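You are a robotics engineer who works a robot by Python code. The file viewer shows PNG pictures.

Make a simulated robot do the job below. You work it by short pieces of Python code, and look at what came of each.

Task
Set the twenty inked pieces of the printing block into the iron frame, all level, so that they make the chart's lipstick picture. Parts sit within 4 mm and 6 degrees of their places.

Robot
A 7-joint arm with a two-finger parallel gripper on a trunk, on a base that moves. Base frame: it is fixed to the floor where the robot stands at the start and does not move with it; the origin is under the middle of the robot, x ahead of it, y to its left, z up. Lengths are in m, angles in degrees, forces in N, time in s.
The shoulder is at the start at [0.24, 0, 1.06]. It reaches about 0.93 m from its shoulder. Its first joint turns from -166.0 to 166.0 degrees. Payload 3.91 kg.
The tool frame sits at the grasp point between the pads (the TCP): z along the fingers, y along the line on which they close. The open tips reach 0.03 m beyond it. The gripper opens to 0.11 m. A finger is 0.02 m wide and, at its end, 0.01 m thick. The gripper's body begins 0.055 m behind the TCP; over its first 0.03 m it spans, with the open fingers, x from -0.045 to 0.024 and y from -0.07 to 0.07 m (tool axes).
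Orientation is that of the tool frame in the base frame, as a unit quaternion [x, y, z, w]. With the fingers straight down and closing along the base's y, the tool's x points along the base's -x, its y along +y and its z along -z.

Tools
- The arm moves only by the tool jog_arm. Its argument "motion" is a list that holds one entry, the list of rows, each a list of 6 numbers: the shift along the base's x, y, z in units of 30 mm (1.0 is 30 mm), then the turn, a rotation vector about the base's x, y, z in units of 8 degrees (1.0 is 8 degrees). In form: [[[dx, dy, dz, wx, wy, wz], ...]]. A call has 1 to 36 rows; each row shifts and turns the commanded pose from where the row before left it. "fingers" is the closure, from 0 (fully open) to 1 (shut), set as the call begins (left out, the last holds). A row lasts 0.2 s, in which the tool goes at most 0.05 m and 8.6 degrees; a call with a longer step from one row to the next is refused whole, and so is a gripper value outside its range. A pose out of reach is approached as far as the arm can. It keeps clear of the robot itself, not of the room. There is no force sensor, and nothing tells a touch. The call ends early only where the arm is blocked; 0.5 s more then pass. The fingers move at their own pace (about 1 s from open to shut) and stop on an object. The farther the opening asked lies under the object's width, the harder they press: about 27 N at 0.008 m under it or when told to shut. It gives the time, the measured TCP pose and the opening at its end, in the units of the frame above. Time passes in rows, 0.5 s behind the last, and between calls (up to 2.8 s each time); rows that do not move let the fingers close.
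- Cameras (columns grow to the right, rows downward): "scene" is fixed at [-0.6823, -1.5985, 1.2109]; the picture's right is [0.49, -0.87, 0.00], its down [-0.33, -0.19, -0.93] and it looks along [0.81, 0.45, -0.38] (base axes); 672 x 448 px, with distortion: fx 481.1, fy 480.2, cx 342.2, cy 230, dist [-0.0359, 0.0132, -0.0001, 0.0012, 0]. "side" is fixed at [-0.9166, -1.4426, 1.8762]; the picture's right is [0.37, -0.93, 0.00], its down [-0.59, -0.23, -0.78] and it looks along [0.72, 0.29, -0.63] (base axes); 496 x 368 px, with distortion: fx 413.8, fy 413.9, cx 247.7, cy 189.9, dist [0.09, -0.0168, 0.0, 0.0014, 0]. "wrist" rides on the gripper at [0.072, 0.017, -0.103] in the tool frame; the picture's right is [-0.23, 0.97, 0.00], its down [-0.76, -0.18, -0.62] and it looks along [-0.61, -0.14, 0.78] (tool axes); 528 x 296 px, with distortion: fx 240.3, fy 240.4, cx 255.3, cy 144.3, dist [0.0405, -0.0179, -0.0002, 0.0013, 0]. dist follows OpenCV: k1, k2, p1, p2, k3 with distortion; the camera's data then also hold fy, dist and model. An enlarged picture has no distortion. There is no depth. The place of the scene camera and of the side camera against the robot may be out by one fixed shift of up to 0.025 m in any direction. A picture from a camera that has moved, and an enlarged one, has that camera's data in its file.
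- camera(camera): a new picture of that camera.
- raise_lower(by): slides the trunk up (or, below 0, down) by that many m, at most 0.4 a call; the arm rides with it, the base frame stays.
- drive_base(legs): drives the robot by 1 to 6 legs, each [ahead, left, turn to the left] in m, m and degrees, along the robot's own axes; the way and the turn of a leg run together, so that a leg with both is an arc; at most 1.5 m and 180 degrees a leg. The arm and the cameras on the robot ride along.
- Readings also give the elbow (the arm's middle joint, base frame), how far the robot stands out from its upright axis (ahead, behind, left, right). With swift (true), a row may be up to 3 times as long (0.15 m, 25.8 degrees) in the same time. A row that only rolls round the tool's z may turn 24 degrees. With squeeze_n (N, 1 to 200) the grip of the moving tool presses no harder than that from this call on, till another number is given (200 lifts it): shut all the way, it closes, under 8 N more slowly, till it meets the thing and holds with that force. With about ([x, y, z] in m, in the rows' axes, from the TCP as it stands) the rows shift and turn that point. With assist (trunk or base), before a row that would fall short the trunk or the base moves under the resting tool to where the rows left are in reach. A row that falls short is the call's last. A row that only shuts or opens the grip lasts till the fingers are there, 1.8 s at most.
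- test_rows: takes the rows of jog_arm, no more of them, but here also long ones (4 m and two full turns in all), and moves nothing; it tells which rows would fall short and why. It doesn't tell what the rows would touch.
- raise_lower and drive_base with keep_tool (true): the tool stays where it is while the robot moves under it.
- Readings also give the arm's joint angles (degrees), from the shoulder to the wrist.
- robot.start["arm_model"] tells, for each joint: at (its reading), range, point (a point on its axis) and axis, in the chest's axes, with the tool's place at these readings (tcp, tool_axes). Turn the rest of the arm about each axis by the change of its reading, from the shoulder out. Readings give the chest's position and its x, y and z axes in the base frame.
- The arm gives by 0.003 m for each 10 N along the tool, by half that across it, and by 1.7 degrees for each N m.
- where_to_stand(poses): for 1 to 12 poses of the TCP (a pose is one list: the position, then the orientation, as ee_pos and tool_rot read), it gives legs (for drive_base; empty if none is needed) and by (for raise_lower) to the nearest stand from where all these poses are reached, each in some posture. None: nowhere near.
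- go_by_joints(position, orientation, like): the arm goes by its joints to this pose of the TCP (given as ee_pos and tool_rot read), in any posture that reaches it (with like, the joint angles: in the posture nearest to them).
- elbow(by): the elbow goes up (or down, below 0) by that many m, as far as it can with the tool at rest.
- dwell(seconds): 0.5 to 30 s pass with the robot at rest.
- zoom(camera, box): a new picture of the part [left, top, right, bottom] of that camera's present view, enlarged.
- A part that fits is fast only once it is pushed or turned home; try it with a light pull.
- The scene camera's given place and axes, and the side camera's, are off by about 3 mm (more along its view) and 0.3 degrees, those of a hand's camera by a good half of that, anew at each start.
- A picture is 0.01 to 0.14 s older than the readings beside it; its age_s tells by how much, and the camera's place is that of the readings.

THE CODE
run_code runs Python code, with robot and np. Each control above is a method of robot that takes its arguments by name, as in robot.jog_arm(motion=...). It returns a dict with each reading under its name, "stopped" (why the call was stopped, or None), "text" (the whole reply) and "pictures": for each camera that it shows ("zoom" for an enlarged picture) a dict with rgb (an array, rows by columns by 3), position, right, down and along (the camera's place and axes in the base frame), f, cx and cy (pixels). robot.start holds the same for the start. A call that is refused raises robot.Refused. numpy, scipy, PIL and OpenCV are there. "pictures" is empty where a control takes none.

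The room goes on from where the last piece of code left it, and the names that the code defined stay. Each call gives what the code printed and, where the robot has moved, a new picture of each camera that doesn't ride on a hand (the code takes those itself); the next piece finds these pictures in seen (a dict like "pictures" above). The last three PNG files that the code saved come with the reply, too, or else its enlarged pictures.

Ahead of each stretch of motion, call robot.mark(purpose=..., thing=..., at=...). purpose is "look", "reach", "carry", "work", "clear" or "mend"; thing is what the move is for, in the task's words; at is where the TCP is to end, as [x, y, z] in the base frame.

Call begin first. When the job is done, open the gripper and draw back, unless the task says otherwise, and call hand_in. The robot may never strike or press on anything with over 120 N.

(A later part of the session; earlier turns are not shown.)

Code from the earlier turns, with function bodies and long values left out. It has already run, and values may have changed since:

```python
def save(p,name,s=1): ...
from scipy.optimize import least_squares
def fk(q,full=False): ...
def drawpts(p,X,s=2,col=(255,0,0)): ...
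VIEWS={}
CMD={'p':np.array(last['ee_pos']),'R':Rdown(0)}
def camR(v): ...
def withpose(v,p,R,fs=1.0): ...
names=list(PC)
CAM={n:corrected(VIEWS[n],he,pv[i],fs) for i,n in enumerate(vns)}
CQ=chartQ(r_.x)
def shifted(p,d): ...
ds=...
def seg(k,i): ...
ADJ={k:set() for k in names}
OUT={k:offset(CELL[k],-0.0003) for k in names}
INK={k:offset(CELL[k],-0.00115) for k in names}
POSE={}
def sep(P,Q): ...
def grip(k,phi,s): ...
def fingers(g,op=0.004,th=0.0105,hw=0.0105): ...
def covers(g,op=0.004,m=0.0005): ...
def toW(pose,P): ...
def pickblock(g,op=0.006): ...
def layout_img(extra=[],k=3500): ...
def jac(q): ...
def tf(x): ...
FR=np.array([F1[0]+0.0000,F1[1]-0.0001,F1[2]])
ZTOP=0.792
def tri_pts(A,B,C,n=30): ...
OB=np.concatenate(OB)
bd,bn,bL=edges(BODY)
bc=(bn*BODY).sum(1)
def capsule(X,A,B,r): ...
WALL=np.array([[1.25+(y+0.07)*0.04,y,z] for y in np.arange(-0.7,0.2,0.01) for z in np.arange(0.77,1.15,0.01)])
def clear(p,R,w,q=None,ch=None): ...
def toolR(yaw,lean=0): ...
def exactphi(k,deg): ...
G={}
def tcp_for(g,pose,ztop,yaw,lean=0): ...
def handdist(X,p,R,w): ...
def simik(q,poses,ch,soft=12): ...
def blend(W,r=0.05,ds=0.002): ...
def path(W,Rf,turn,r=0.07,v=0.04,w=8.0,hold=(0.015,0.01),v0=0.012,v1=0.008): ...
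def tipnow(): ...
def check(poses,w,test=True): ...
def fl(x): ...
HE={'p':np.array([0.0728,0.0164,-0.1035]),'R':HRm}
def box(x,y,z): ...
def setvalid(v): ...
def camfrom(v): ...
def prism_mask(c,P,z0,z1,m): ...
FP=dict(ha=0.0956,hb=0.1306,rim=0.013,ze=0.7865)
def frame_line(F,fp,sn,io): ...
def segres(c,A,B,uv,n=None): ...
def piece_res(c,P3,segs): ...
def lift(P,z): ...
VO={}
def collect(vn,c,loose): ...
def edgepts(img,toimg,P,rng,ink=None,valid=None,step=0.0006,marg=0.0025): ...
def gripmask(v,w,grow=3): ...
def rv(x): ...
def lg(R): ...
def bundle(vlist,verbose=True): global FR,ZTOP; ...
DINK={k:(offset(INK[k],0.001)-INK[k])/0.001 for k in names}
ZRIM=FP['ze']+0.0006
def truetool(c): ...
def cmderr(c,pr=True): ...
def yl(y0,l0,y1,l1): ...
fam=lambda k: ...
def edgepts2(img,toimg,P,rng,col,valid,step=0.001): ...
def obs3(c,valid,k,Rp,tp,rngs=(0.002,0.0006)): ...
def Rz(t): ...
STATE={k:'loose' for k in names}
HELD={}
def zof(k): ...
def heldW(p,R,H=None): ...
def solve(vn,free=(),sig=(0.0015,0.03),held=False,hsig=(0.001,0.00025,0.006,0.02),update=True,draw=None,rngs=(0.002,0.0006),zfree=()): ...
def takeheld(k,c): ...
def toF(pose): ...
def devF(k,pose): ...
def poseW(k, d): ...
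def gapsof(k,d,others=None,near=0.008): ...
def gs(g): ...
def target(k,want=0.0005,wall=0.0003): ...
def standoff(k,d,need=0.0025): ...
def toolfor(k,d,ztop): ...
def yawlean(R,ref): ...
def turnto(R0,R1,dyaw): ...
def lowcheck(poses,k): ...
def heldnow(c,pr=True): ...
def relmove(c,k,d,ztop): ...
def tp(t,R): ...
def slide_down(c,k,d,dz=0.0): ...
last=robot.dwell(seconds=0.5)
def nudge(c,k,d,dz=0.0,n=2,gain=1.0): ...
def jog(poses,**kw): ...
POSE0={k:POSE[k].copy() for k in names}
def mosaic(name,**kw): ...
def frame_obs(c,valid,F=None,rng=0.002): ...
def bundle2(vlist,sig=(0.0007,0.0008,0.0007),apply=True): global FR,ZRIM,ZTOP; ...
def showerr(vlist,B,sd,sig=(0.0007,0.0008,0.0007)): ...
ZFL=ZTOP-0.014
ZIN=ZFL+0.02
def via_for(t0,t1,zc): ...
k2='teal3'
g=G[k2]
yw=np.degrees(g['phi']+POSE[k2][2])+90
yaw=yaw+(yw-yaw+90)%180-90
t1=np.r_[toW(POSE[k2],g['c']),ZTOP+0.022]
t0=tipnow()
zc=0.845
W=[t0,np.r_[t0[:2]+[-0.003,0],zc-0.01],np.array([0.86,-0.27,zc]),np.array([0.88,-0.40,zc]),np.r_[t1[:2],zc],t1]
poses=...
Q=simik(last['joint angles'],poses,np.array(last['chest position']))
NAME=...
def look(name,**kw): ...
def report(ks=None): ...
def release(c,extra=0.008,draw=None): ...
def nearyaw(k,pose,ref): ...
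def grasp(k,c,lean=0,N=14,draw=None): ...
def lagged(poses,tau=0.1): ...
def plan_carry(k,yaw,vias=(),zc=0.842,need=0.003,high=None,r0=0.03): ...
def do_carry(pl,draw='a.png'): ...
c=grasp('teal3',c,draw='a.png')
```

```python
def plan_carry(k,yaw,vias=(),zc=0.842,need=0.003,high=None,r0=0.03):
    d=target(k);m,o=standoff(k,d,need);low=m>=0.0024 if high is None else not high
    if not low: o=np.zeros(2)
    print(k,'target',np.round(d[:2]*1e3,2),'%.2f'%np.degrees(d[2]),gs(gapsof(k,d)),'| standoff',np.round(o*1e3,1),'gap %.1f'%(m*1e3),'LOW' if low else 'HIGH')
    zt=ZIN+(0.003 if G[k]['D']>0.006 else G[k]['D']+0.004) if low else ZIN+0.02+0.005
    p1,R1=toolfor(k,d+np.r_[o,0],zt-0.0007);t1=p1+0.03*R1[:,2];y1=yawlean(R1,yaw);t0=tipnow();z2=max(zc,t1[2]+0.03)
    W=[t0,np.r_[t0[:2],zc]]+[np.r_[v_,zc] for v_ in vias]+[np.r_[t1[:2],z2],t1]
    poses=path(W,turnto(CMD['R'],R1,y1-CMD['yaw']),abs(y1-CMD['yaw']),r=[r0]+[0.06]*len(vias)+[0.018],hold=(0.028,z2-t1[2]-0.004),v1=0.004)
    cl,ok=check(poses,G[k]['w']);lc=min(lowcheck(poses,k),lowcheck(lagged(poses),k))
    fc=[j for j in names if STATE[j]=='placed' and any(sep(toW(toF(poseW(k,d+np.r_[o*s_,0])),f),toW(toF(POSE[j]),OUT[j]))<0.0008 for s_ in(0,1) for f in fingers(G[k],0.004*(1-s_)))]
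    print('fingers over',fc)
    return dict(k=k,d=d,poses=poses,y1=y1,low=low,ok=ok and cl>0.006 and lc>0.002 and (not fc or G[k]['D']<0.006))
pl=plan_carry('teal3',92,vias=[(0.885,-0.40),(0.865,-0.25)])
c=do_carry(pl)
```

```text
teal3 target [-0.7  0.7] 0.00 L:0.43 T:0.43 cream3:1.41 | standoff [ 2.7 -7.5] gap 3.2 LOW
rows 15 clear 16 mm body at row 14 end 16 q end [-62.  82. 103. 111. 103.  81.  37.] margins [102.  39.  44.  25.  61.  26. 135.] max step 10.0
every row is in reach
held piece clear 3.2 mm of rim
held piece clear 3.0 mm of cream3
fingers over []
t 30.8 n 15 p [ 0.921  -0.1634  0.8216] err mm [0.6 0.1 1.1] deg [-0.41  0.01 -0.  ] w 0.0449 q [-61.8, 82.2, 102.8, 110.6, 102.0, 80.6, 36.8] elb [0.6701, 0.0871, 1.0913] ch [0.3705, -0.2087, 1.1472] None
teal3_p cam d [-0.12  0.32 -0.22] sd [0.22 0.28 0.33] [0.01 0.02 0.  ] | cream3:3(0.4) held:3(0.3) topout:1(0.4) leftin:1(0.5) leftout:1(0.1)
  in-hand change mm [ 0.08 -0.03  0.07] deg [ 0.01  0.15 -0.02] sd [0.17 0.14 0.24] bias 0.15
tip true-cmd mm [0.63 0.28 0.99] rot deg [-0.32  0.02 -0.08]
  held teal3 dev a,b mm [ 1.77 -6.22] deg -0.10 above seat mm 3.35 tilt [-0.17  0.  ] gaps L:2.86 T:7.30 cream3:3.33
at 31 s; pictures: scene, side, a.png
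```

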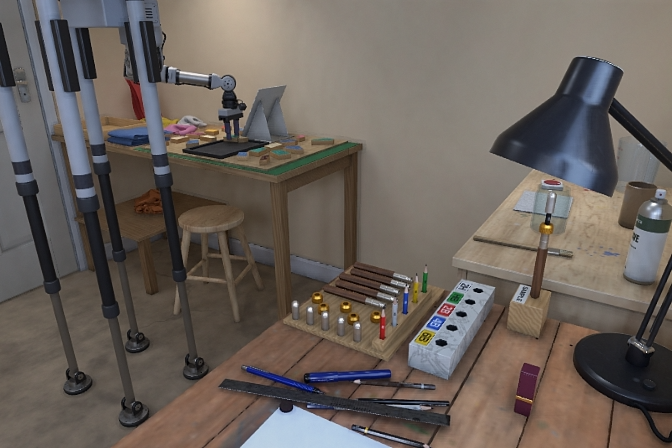

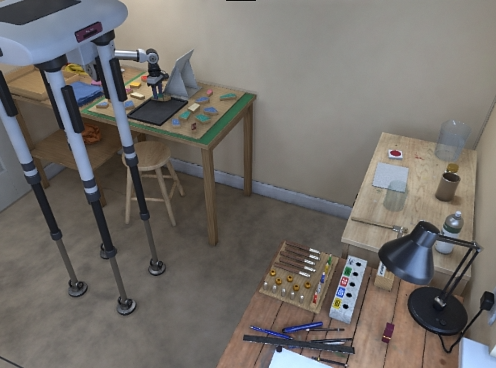

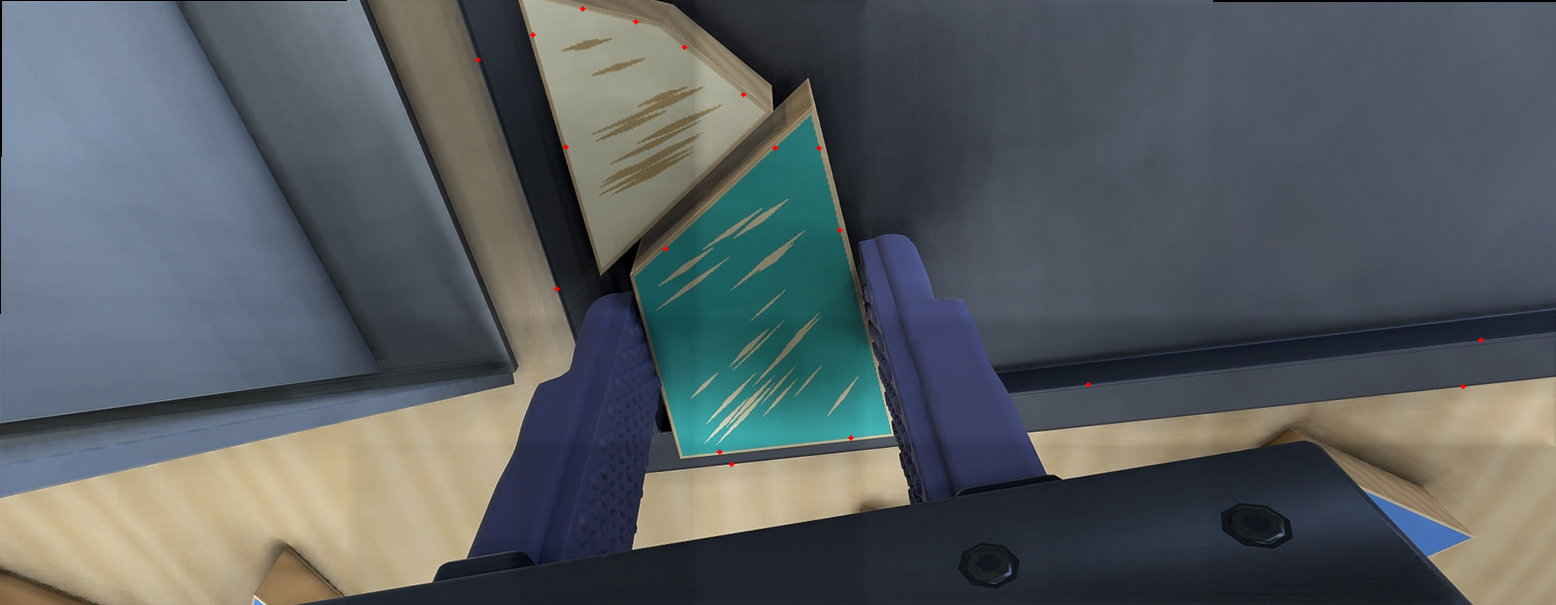

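```python
def seat(c,pl,dz=0.0,draw='a.png'):
    k=pl['k'];d=target(k);pl['d']=d;print('target',np.round(d[:2]*1e3,2),'%.2f'%np.degrees(d[2]),gs(gapsof(k,d)))
    slide_down(c,k,d,dz);c=look(k+'_s',held=True,free=[j for j in ADJ[k] if STATE[j]=='placed'],sig=(0.0005,0.008),draw=draw);cmderr(c);heldnow(c);return c
c=seat(c,pl)
```

```text
target [-0.7  0.7] 0.00 L:0.43 T:0.43 cream3:1.43
move mm [ 7.02  2.22 -3.35] deg [ 0.17 -0.    0.1 ]
t 31.6 n 3 p [ 0.9283 -0.1611  0.8184] err mm [0.9 0.3 1.3] deg [-0.42  0.02 -0.1 ] w 0.0449 q [-61.2, 82.0, 102.9, 109.0, 101.9, 80.3, 37.7] elb [0.6726, 0.0887, 1.087] ch [0.3705, -0.2087, 1.1472] None
teal3_s cam d [-0.56 -0.   -0.39] sd [0.23 0.32 0.37] [-0.01  0.05 -0.02] | cream3:2(0.2) held:4(0.2) topout:1(0.2) leftin:1(0.6) leftout:1(0.3)
  in-hand change mm [0.05 0.   0.06] deg [ 0.04  0.1  -0.05] sd [0.17 0.07 0.24] bias 0.12
   cream3 moved mm [ 0.06 -0.19] deg 0.06 bias 0.05 dz 0.00 sd [0.17 0.36]
tip true-cmd mm [0.21 0.17 0.89] rot deg [-0.4   0.08 -0.14]
  held teal3 dev a,b mm [-0.54  0.3 ] deg -0.11 above seat mm -0.03 tilt [0.02 0.01] gaps L:0.54 T:0.78 cream3:1.81
at 32 s; pictures: scene, side, a.png
```

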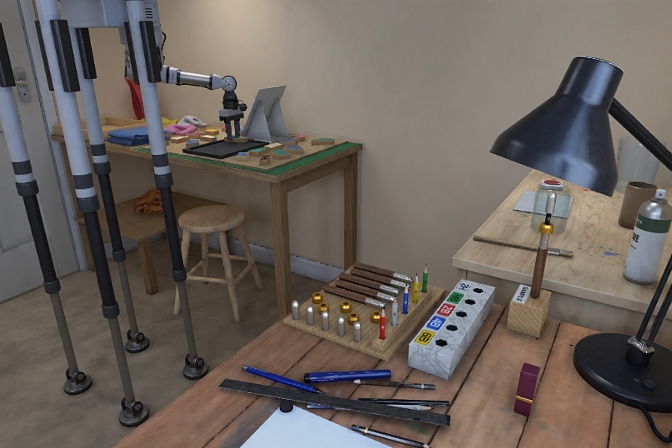

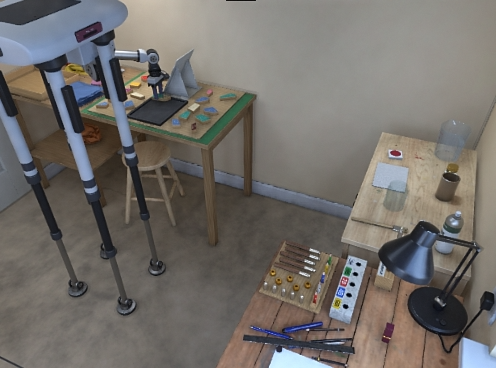

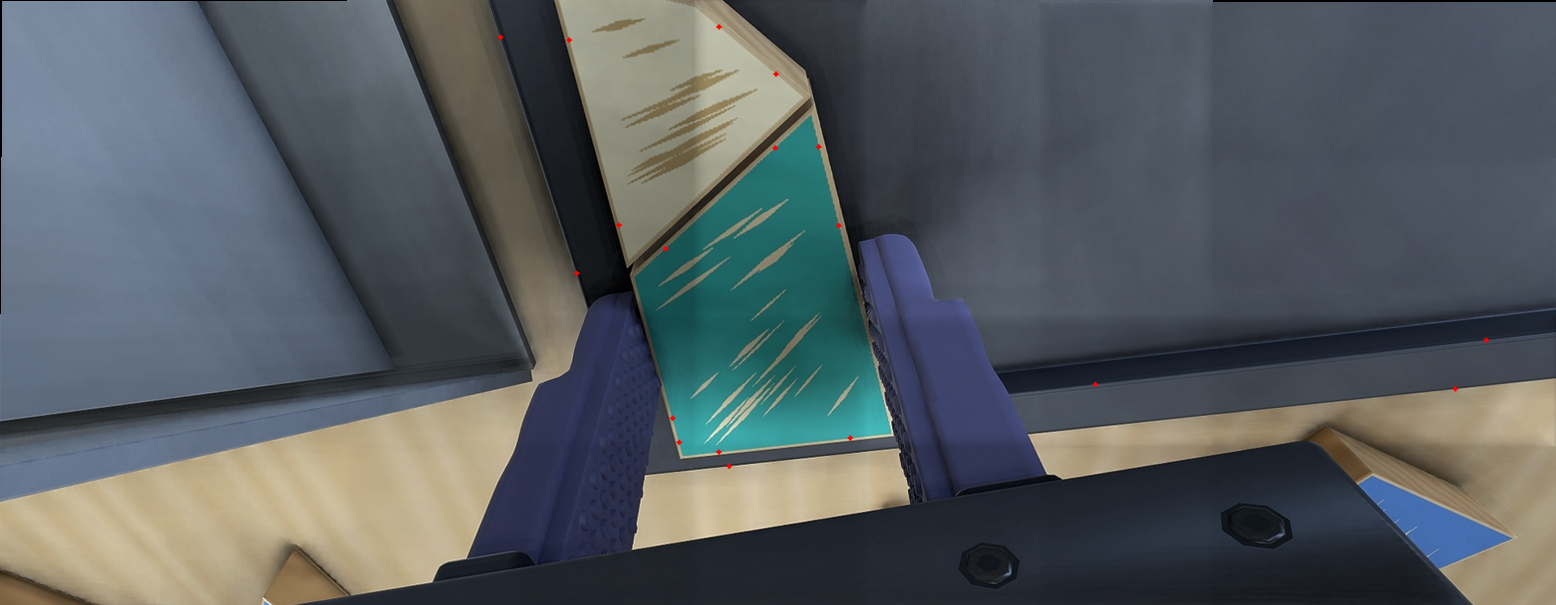

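```python
c=release(c)
def plan_reach(k,yaw,lean=0,vias=(),zc=0.845,op=0.016,up=(0,0)):
    g=G[k];yaw=nearyaw(k,POSE[k],yaw);t1=np.r_[toW(POSE[k],g['c']),ZTOP+0.020];t0=tipnow()
    W=[t0,np.r_[t0[:2]+up,zc-0.005]]+[np.r_[v_,zc] for v_ in vias]+[np.r_[t1[:2],zc],t1]
    poses=path(W,turnto(CMD['R'],toolR(yaw,lean),yaw-CMD['yaw']),np.hypot(yaw-CMD['yaw'],lean),r=[0.028]+[0.06]*len(vias)+[0.025],hold=(0.03,0.008),v1=0.006)
    cl,ok=check(poses,g['w']+op);print('yaw',round(CMD['yaw']),'->',round(yaw))
    return dict(k=k,poses=poses,yaw=yaw,lean=lean,op=op,ok=ok and cl>0.006,t1=t1)
def do_reach(pr,draw='a.png'):
    assert pr['ok'];k=pr['k'];robot.mark(purpose='reach',thing=NAME[k],at=fl(tcp_for(G[k],POSE[k],ZTOP,pr['yaw'],pr['lean'])[0]))
    jog(pr['poses'],fingers=1-(G[k]['w']+pr['op'])/0.11);CMD['yaw']=pr['yaw'];c=look(k+'_h',free=[k],draw=draw);cmderr(c);return c
G['teal4']=grip('teal4',exactphi('teal4',-79.6),0.012);G['teal4']['D']=0.0076;g=G['teal4']
for l in(0,-8,-11): print(l,[clear(*tcp_for(g,FR,ZIN+dz,278,l),g['w']+0.008) for dz in(0,0.03)])
pr=plan_reach('teal4',137,lean=-8,vias=[(0.865,-0.24),(0.88,-0.40)],up=(-0.002,0))
save(VIEWS['teal3_r']['rgb'][::2,::2],'a.png')
```

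```text
opened 0.0537 t 32.4
teal3_r cam d [-0.56 -0.25 -0.34] sd [0.21 0.26 0.32] [-0.01  0.04 -0.02] | cream3:3(0.3) teal3:4(0.3) topout:1(0.3) leftin:1(0.5) leftout:1(0.2)
   teal3 moved mm [ 0.05 -0.33] deg 0.06 bias 0.10 dz 0.00 sd [0.13 0.15]
  teal3   dev [-0.21  0.36] deg -0.05 L:0.90 T:0.75 cream3:1.29
0 [(np.float64(-0.00018881146309310953), 'wrist'), (np.float64(-0.0003794849104720166), 'body')]
-8 [(np.float64(0.0038369214508282637), 'wrist'), (np.float64(0.002317367914937224), 'wrist')]
-11 [(np.float64(0.009059183139687454), 'wrist'), (np.float64(0.006148345993319766), 'wrist')]
rows 16 clear 15 mm fing at row 0 end 41 q end [ -4.  79.  89.  59. 102.  78. -12.] margins [102.  39.  46.  24.  62.  29. 135.] max step 10.0
every row is in reach
yaw 93 -> 137
at 32 s; pictures: scene, side, a.png
```

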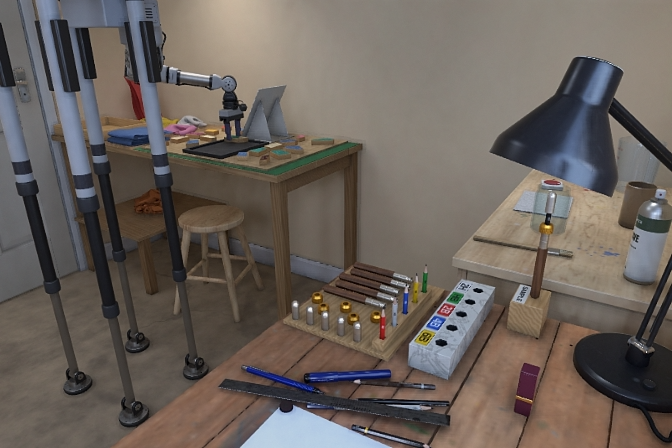

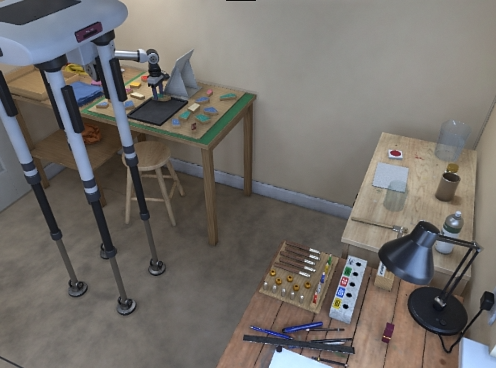

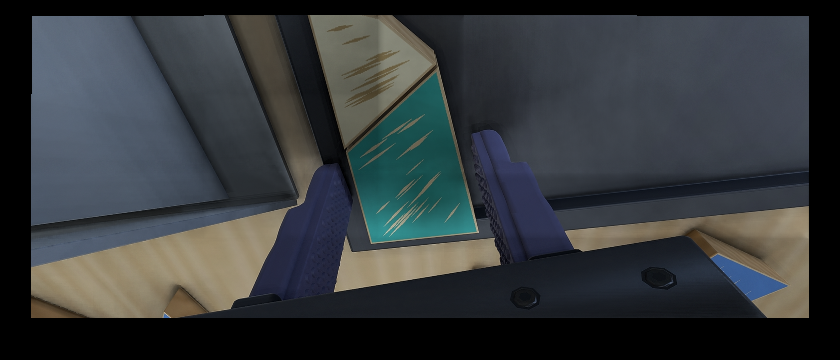

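```python
def fit_placed(vlist,apply=True,zk=False):
    """joint fit of placed pieces (assumed unmoved over these views), their top height and the cameras"""
    global ZIN,ZFL
    ks=[k for k in names if STATE[k]=='placed' and any(k in VO[n]['p'] and VO[n]['state'][k]=='placed' for n in vlist)];base={n:(CAM[n]['position'].copy(),camR(CAM[n])) for n in vlist};nv=len(vlist)
    def res(x):
        r=[];K=x[1+6*nv:].reshape(-1,5);PW={k:lift(toW(poseW(k,K[i,:3]),INK[k]+DINK[k]*K[i,3]),x[0]+K[i,4]) for i,k in enumerate(ks)}
        for i,n in enumerate(vlist):
            v=VIEWS[n];p=base[n][0]+x[1+6*i:4+6*i];R=rv(x[4+6*i:7+6*i])@base[n][1];c=withpose(v,p,R)
            for k,s in VO[n]['p'].items():
                if VO[n]['state'][k]=='placed': P3=PW[k];sg=0.0001
                else: P3=lift(toW(POSE0[k],INK[k]),ZTOP);sg=0.0003
                r.append(piece_res(c,P3,s)/np.hypot(0.3,sg*c['f']/np.linalg.norm(P3.mean(0)-p)))
            for sn,io,uv in VO[n]['f']:
                A,B,nn=frame_line(FR,FP,sn,io);A,B=lift(np.array([A,B]),FP['ze']);r.append(segres(c,A,B,uv,nn)/np.hypot(0.4,0.00012*c['f']/0.2))
            c0=camfrom(v);Rd=camR(v)@rv(HE['dr']);r+=[(c0['position']-p)/0.0006,(v['position']-p)/0.0009,lg(Rd@R.T)/np.radians(0.06),lg(camR(c0)@R.T)/np.radians(0.1)]
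        r+=[K[:,3]/0.00015,K[:,4]/(0.003 if zk else 0.00002),(K[:,:3]/[.003,.003,.05]).ravel(),[(x[0]-ZIN)/0.003]]
        return np.concatenate(r)
    x0=np.r_[ZIN,np.zeros(6*nv),np.ravel([np.r_[devF(k,POSE[k]),0,0] for k in ks])];r=least_squares(res,x0,x_scale=0.001,loss='soft_l1',f_scale=2.5,max_nfev=12);sd=np.sqrt(np.diag(np.linalg.inv(r.jac.T@r.jac)));K=r.x[1+6*nv:].reshape(-1,5)
    print('ZIN %.2f +- %.2f'%(r.x[0]*1e3,sd[0]*1e3),'rms %.2f'%np.sqrt(np.mean(r.fun**2)))
    if apply:
        ZIN=r.x[0];ZFL=ZIN-0.02
        for i,k in enumerate(ks): POSE[k]=poseW(k,K[i,:3])
    return ks,K,sd[1+6*nv:].reshape(-1,5)
print(ZTOP,ZIN);fit_placed(['cream3_r','teal3_p','teal3_s','teal3_r']);report()
ps=robot.zoom(camera='scene',box=[175,60,300,160])['pictures']['zoom'];pd_=robot.zoom(camera='side',box=[115,35,215,110])['pictures']['zoom']
def drawwrist(p,shift):
    p=shifted(p,shift);pts,axs=fk(np.array(last['joint angles']),True)[2:];wc=pts[5]+last['chest position'];a=axs[5];u=np.cross(a,[0,0,1]);u/=np.linalg.norm(u);w_=np.cross(a,u);t=np.linspace(0,6.28,40)[:,None]
    X=np.concatenate([wc+a*s+0.038*(np.cos(t)*u+np.sin(t)*w_) for s in(-0.038,0.038)]+[CMD['p']+[0,0,z]+0.042*np.c_[np.cos(t),np.sin(t),0*t] for z in(0.145,)]+[CQ[:2]]+[lift(toW(FR,np.array([[1,1],[1,-1],[-1,1],[-1,-1]])*[0.1089,0.1439]),ZRIM)])
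    return drawpts(p,X,2)
save(drawwrist(ps,ds.x),'a.png');save(drawwrist(pd_,np.array([0.006,-0.002,0.004])),'b.png')
```

```text
0.7900746408437554 0.7960746408437555
ZIN 796.39 +- 0.22 rms 0.43
  cream3  dev [0.49 0.55] deg -0.15 T:0.51 teal3:1.17
  teal3   dev [-0.04  0.29] deg -0.05 L:1.06 T:0.82 cream3:1.17
at 32 s; pictures: a.png, b.png
```

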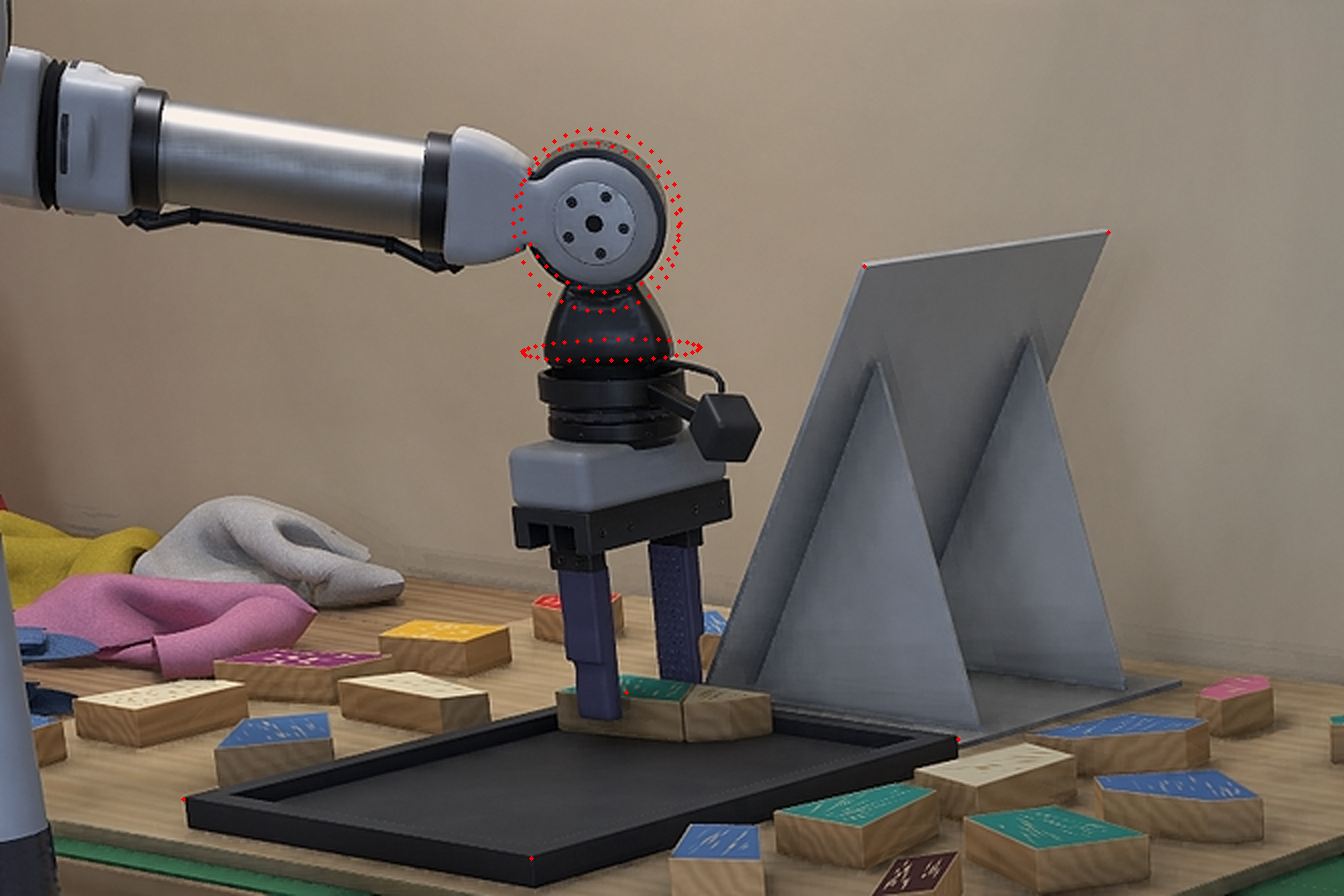

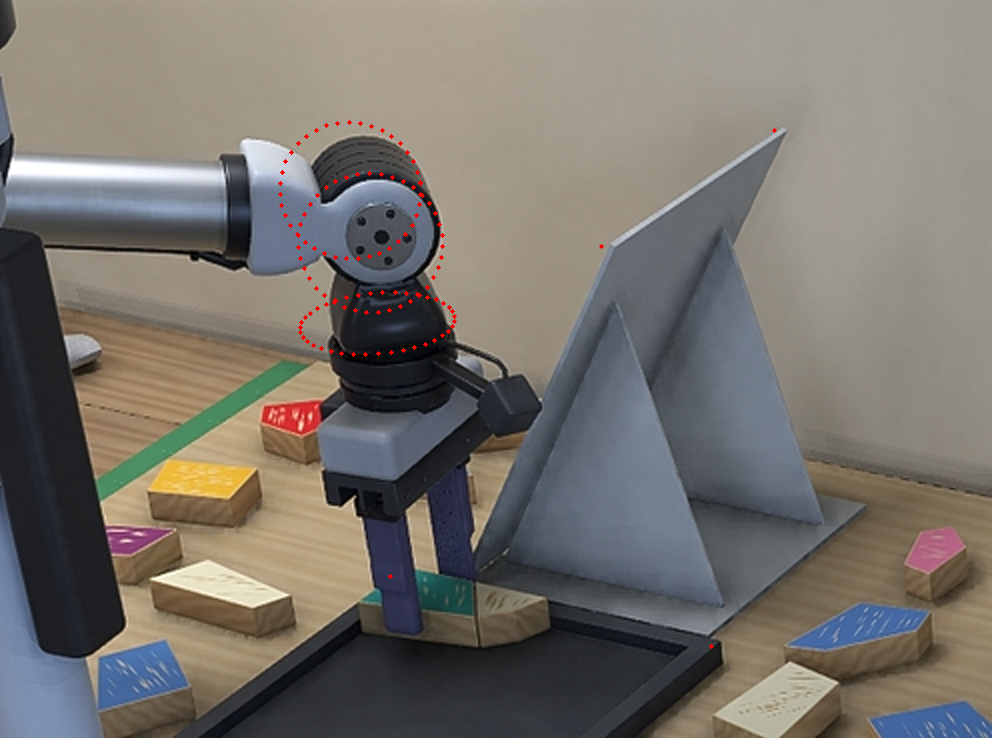

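```python
def handdist(X,p,R,w):
    T=(X-p)@R;z=T[:,2];rr=np.hypot(T[:,0],T[:,1])
    def pr(d,z0,z1): dz=np.maximum(z0-z,z-z1);return np.where((d>0)&(dz>0),np.hypot(d,dz),np.maximum(d,dz))
    return {'body':pr((T[:,:2]@bn.T-bc).max(1),-0.102,-0.055).min(),'fing':pr(np.maximum(abs(T[:,0])-0.012,abs(T[:,1])-w/2-0.016),-0.065,0.03).min(),
     'flange':pr(rr-0.037,-0.145,-0.1).min(),'wrist':pr(rr-0.044,-0.24,-0.145).min(),'cam':capsule(T,np.array([0.081,0.02,-0.113]),np.array([0.078,0.018,-0.125]),0.026).min()}
def clear(p,R,w,q=None,ch=None):
    d=handdist(OB,p,R,w)
    if p[0]>1.08: d['wall']=min(handdist(WALL,p,R,w).values())
    if q is not None:
        pts=fk(q,True)[2]+ch;d['fore']=capsule(OB,pts[3],pts[5]+0.06*(pts[3]-pts[5])/0.36,0.05).min()
    k=min(d,key=d.get);return d[k],k
print([clear(*tcp_for(G['teal4'],FR,ZIN+dz,278,-8),0.044) for dz in(0,0.03)])
pr=plan_reach('teal4',137,lean=-8,vias=[(0.865,-0.24),(0.88,-0.40)],up=(-0.002,0))
c=do_reach(pr)
c=grasp('teal4',c,lean=-8,draw='b.png')
pl=plan_carry('teal4',278,vias=[(0.90,-0.41)])
```

```text
[(np.float64(0.011819750641926731), 'wrist'), (np.float64(0.010303050086768906), 'wrist')]
rows 16 clear 15 mm fing at row 0 end 51 q end [ -4.  79.  89.  59. 102.  78. -12.] margins [102.  39.  46.  24.  62.  29. 135.] max step 10.0
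every row is in reach
yaw 93 -> 137
t 36.3 n 16 p [ 1.0811 -0.5128  0.8396] err mm [ 0.8  0.3 -0.2] deg [ 0.07 -0.05  0.02] w 0.0517 q [-3.6, 78.7, 88.7, 58.2, 102.0, 77.5, -11.8] elb [0.8265, -0.2199, 1.0809] ch [0.3714, -0.2091, 1.1491] None
teal4_h cam d [ 0.01  0.01 -0.58] sd [0.47 0.47 0.37] [-0.01 -0.01 -0.  ] | teal4:5(0.7)
   teal4 moved mm [-0.12 -0.08] deg -0.08 bias 0.12 dz 0.00 sd [0.51 0.52]
tip true-cmd mm [ 0.23  0.53 -0.39] rot deg [ 0.13 -0.01  0.03]
finger room 64.9 mm to pink
t 38.9 n 1 p [ 1.0816 -0.5127  0.8123] err mm [1.5 0.8 0.9] deg [ 0.07 -0.05  0.1 ] w 0.0352 q [-2.8, 76.7, 89.7, 56.1, 102.8, 75.1, -11.0] elb [0.8194, -0.2256, 1.0668] ch [0.3714, -0.2091, 1.1491] None
width read 35.2, piece 36.0
teal4_g cam d [-0.06 -0.04 -0.62] sd [0.49 0.49 0.33] [-0.02 -0.    0.  ] | teal4:5(0.8)
   teal4 moved mm [0.98 0.59] deg 0.10 bias 0.11 dz 0.00 sd [0.52 0.52]
tip true-cmd mm [1.21 0.82 0.28] rot deg [ 0.15 -0.05  0.19]
grip depth mm 8.12 grip centre off mm [-0.11  0.07 -0.02]
teal4 target [0.7 0.7] 0.00 R:0.43 T:0.43 cream3:0.69 | standoff [0. 0.] gap 2.2 HIGH
rows 21 clear 5 mm cam at row 15 end 10 q end [ -43.   70.   91.  107.  112.  102. -161.] margins [121.  43.  56.  37.  52.  11.  10.] max step 11.0
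every row is in reach
held piece clear 4.3 mm of cream3
held piece clear 4.4 mm of cream3
fingers over []
at 39 s; pictures: scene, side, a.png, b.png
```

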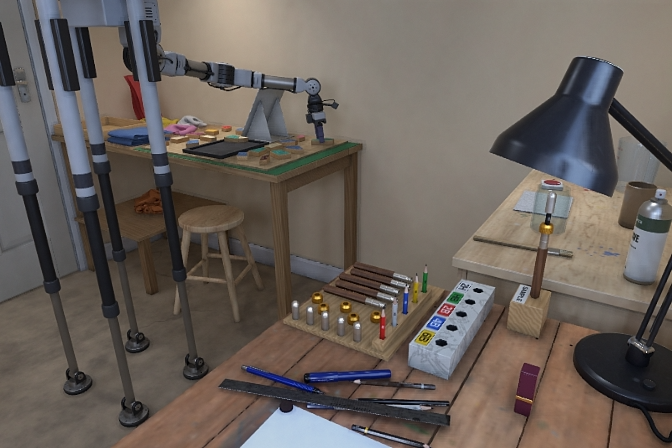

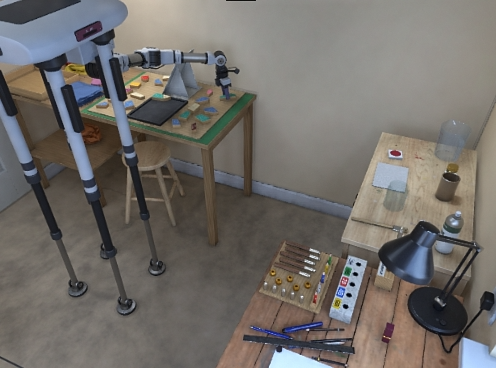

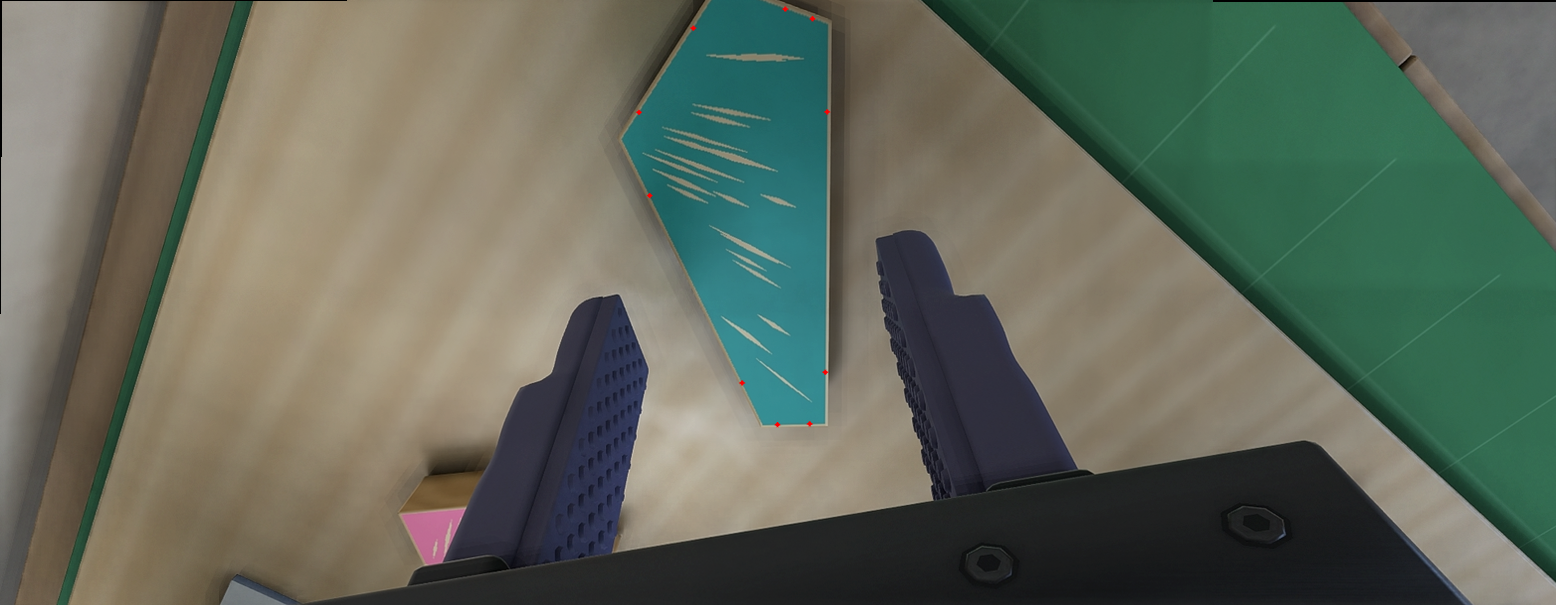

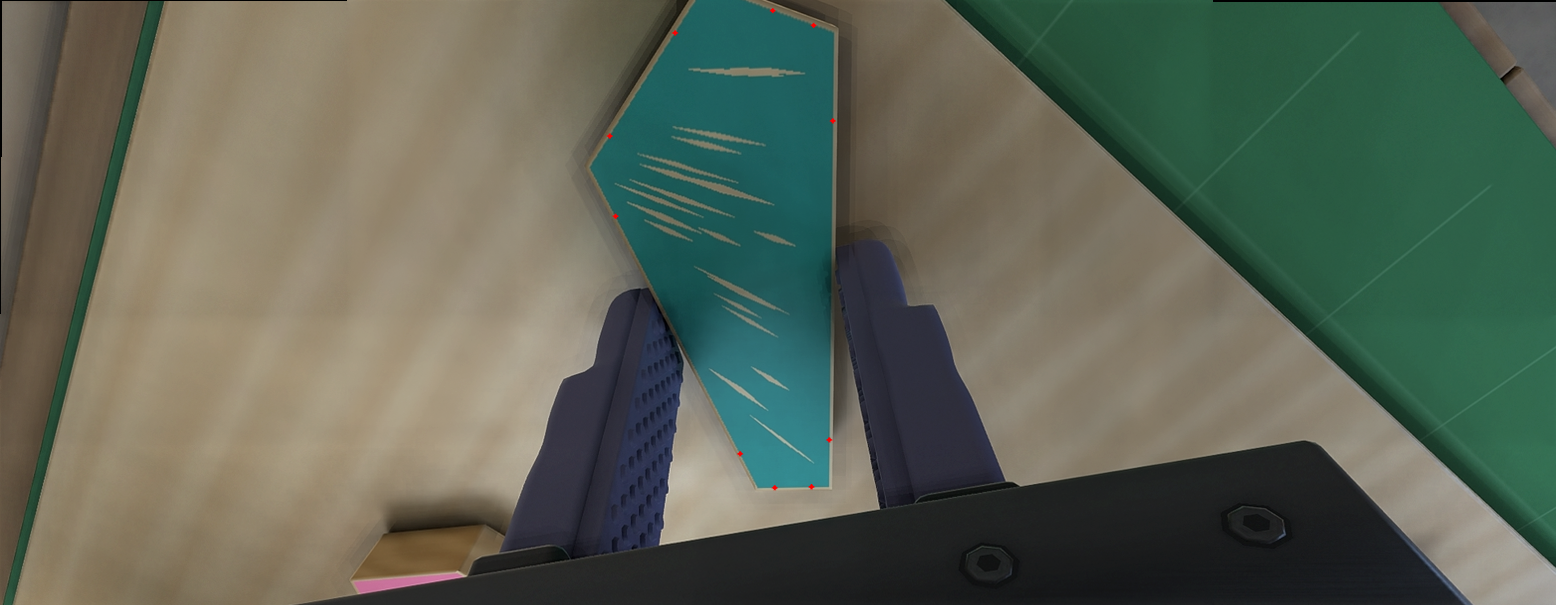

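```python
def standoff(k,d,need=0.0025,rmax=0.0151):
    keys=list(gapsof(k,d,near=0.018));oth=[j for j in keys if len(j)>1];best=(-1,np.zeros(2))
    for r_ in np.arange(0.003,rmax,0.001):
        for a in np.radians(np.arange(0,360,4)):
            o=r_*np.array([np.cos(a),np.sin(a)]);m=min(gapsof(k,d+np.r_[o,0],oth,None).values())
            if m>best[0]+1e-5:best=(m,o)
        if best[0]>=need:break
    return best
pl=plan_carry('teal4',278,vias=[(0.885,-0.43),(0.85,-0.32)],need=0.0028)
ch=np.array(last['chest position']);print([(round(clear(p,R,0.04)[0]*1e3),clear(p,R,0.04)[1]) for (p,R) in pl['poses']])
if pl['ok']: c=do_carry(pl)
```

```text
teal4 target [0.7 0.7] 0.00 R:0.43 T:0.43 cream3:0.69 | standoff [ -2.4 -13.8] gap 2.9 LOW
rows 22 clear 12 mm body at row 19 end 21 q end [ -45.   68.   94.  109.  114.  101. -162.] margins [119.  43.  53.  26.  50.  10.   9.] max step 12.0
every row is in reach
held piece clear 2.9 mm of rim
held piece clear 2.7 mm of rim
fingers over []
[(73, 'wall'), (146, 'body'), (138, 'body'), (136, 'body'), (143, 'body'), (146, 'body'), (127, 'body'), (109, 'body'), (96, 'body'), (122, 'body'), (110, 'cam'), (89, 'cam'), (71, 'cam'), (58, 'cam'), (53, 'cam'), (55, 'cam'), (48, 'body'), (33, 'body'), (16, 'body'), (12, 'body'), (18, 'body'), (21, 'body')]
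t 43.7 n 22 p [ 0.9164 -0.2781  0.8214] err mm [0.1 2.3 1.1] deg [ 0.18  0.45 -0.17] w 0.0352 q [-43.9, 73.0, 97.1, 108.1, 110.2, 96.7, -163.4] elb [0.7396, 0.0035, 1.0447] ch [0.3708, -0.2089, 1.1526] None
teal4_p cam d [-0.51 -0.75  0.27] sd [0.2  0.38 0.43] [-0.05  0.02 -0.01] | held:5(0.9) rightin:1(0.3) rightout:1(0.6) topin:1(0.6) topout:1(0.7)
  in-hand change mm [ 0.02 -0.    0.08] deg [-0.1  -0.02  0.02] sd [0.09 0.06 0.23] bias 0.09
tip true-cmd mm [-0.39  0.52  0.94] rot deg [ 0.08  0.37 -0.09]
  held teal4 dev a,b mm [ -2.2  -13.43] deg -0.07 above seat mm 3.35 tilt [0.06 0.47] gaps R:3.31 cream3:2.84
at 44 s; pictures: scene, side, a.png
```

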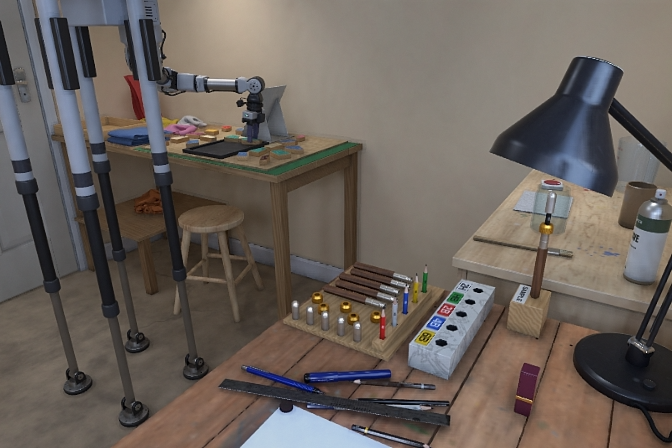

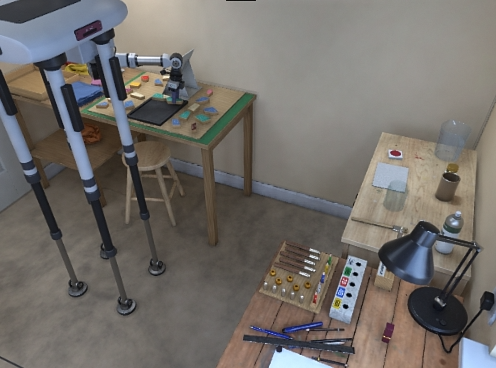

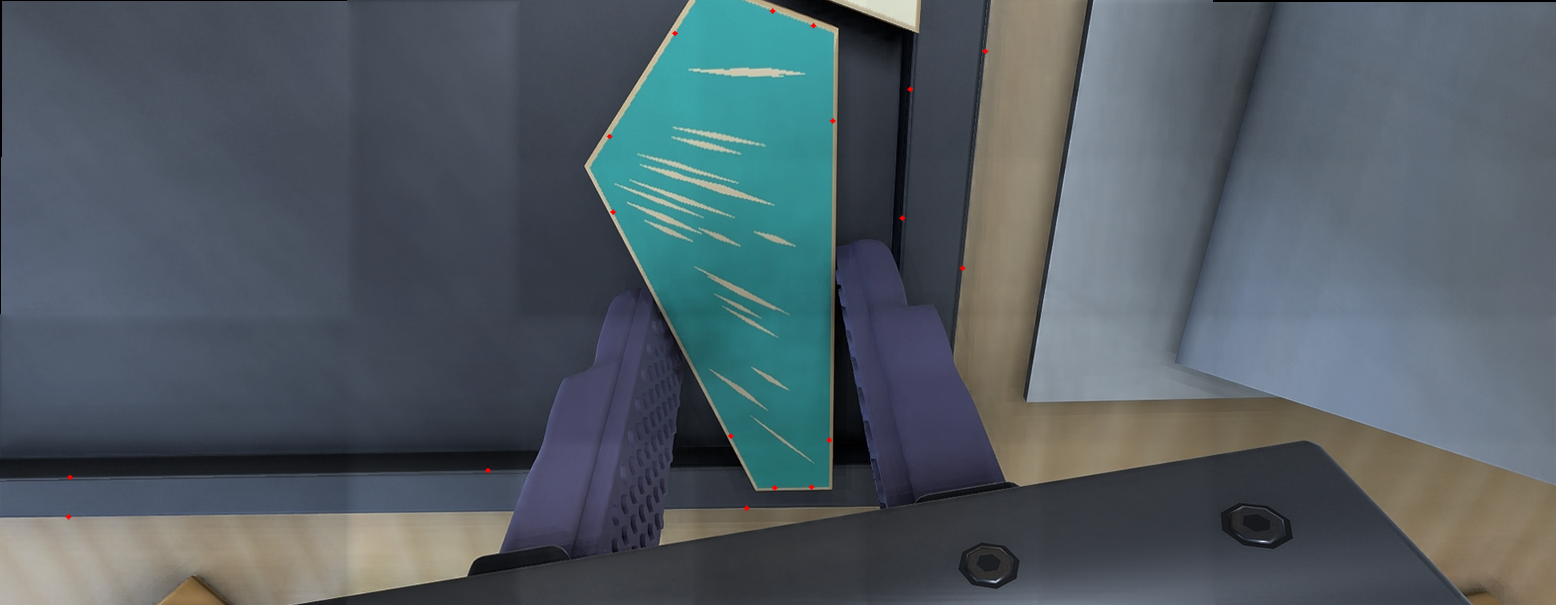

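```python
def slide_down(c,k,d,dz=0.0):
    t1,R1=relmove(c,k,d,ZIN+dz);t0=tipnow();mid=np.r_[t1[:2],min(t0[2],t1[2]+0.0016)];e=lg(R1@CMD['R'].T);L=np.linalg.norm(mid-t0)
    fr=[0.65,1] if L<0.006 else [0.45,0.85,1] if L<0.011 else [0.3,0.65,0.9,1]
    P=[tp(t0+(mid-t0)*a,rv(e*min(1,a*1.3))@CMD['R']) for a in fr]+[tp(t1,R1)];print('move mm',np.round((t1-t0)*1e3,2),'deg',np.round(np.degrees(e),2))
    jog(P);CMD['yaw']=yawlean(R1,CMD['yaw'])
c=seat(c,pl,dz=-0.0002)
```

```text
target [0.7 0.7] 0.00 R:0.43 T:0.43 cream3:0.69
move mm [14.09 -3.47 -3.53] deg [-0.06 -0.47  0.07]
t 44.9 n 5 p [ 0.9304 -0.2833  0.8194] err mm [0.2 0.5 2.6] deg [ 0.12  0.25 -0.13] w 0.0352 q [-42.4, 73.1, 96.7, 105.5, 110.6, 95.9, -162.4] elb [0.7484, -0.0005, 1.0422] ch [0.3706, -0.2087, 1.1526] None
teal4_s cam d [-0.52  0.05 -0.05] sd [0.2  0.34 0.42] [-0.    0.01 -0.02] | held:5(0.8) rightin:1(0.4) rightout:1(0.3) topout:1(0.4)
  in-hand change mm [-0.02  0.    0.07] deg [-0.1   0.01  0.  ] sd [0.09 0.06 0.23] bias 0.08
tip true-cmd mm [-0.55  0.93  2.19] rot deg [ 0.17  0.27 -0.14]
  held teal4 dev a,b mm [0.29 0.52] deg -0.05 above seat mm 1.13 tilt [ 0.11 -0.  ] gaps R:0.82 T:0.57 cream3:0.37
at 45 s; pictures: scene, side, a.png
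```

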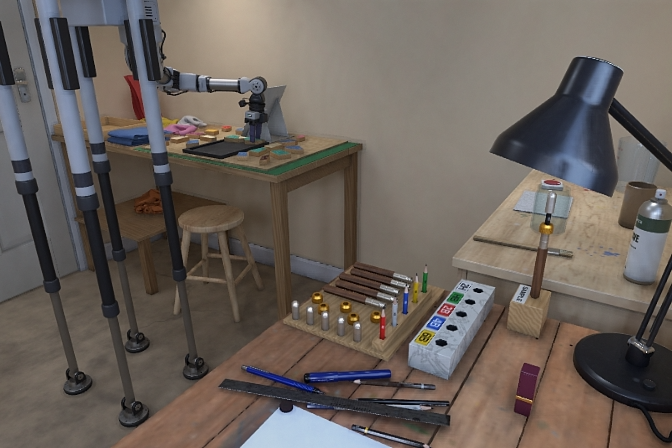

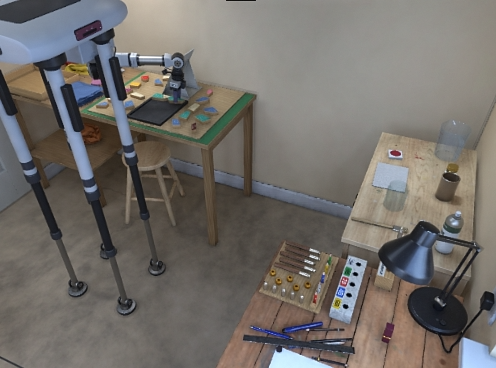

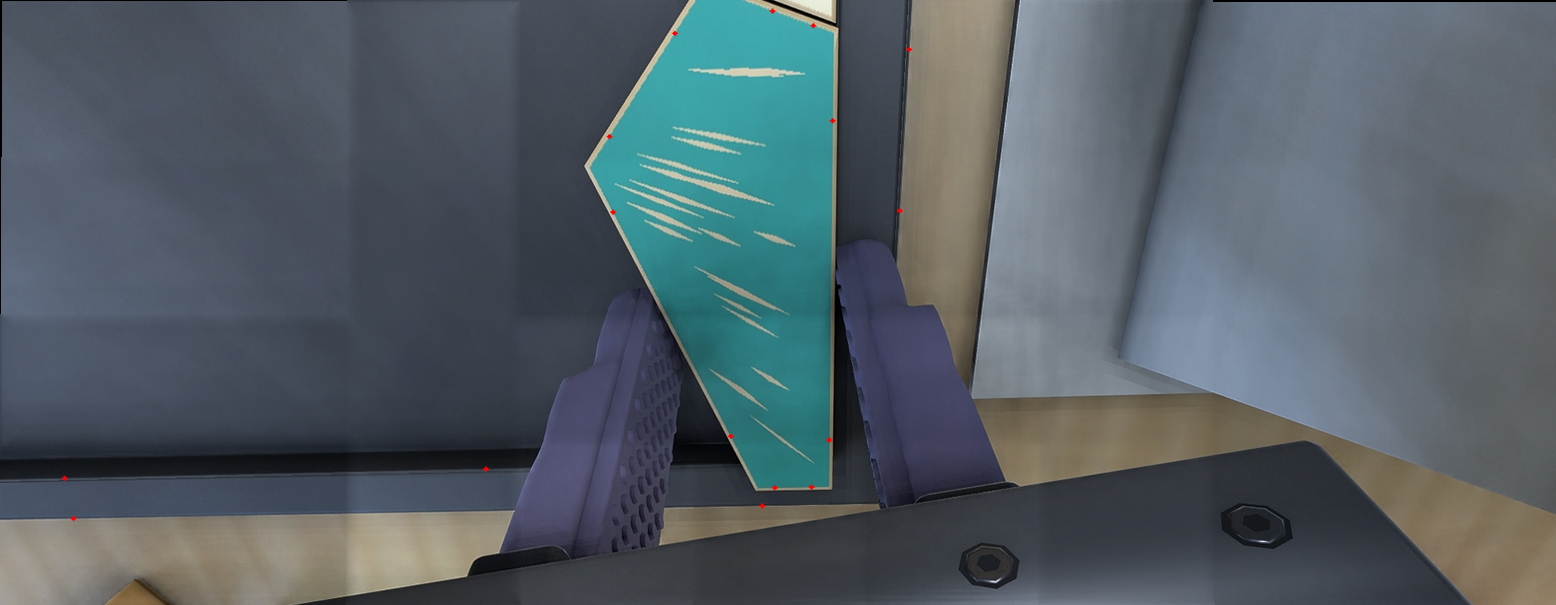

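```python
c=release(c,draw='a.png')
pr=plan_reach('cream2',152,vias=[(0.845,-0.255),(0.85,-0.13)],up=(-0.004,0))
print([(round(clear(p,R,0.088)[0]*1e3),clear(p,R,0.088)[1]) for (p,R) in pr['poses']])
print(fingers(G['cream2'],0.008)[0]*1e3, pickblock(G['cream2'],0.008))
```

```text
opened 0.0441 t 45.7
teal4_r cam d [-0.4   0.18 -0.46] sd [0.2  0.29 0.33] [ 0.01 -0.02 -0.01] | teal4:4(0.3) rightin:1(0.7) rightout:1(0.6) topout:1(0.9)
   teal4 moved mm [ 0.07 -0.18] deg 0.08 bias 0.12 dz 0.00 sd [0.14 0.18]
  teal4   dev [0.47 0.6 ] deg 0.03 R:0.66 T:0.51 cream3:0.51
rows 18 clear 9 mm body at row 1 end 104 q end [-75.  85. 103. 108.  98.  80.  -7.] margins [87. 37. 44. 17. 54. 16.  9.] max step 12.0
every row is in reach
yaw 278 -> 152
[(12, 'wrist'), (9, 'body'), (18, 'body'), (33, 'body'), (45, 'body'), (53, 'body'), (58, 'body'), (61, 'body'), (65, 'body'), (69, 'body'), (73, 'body'), (77, 'body'), (81, 'body'), (86, 'body'), (96, 'body'), (105, 'fing'), (110, 'fing'), (104, 'cam')]
[[ 94.7     61.8228]
 [113.2     61.8228]
 [113.2     82.8228]
 [ 94.7     82.8228]] []
at 46 s; pictures: scene, side, a.png
```

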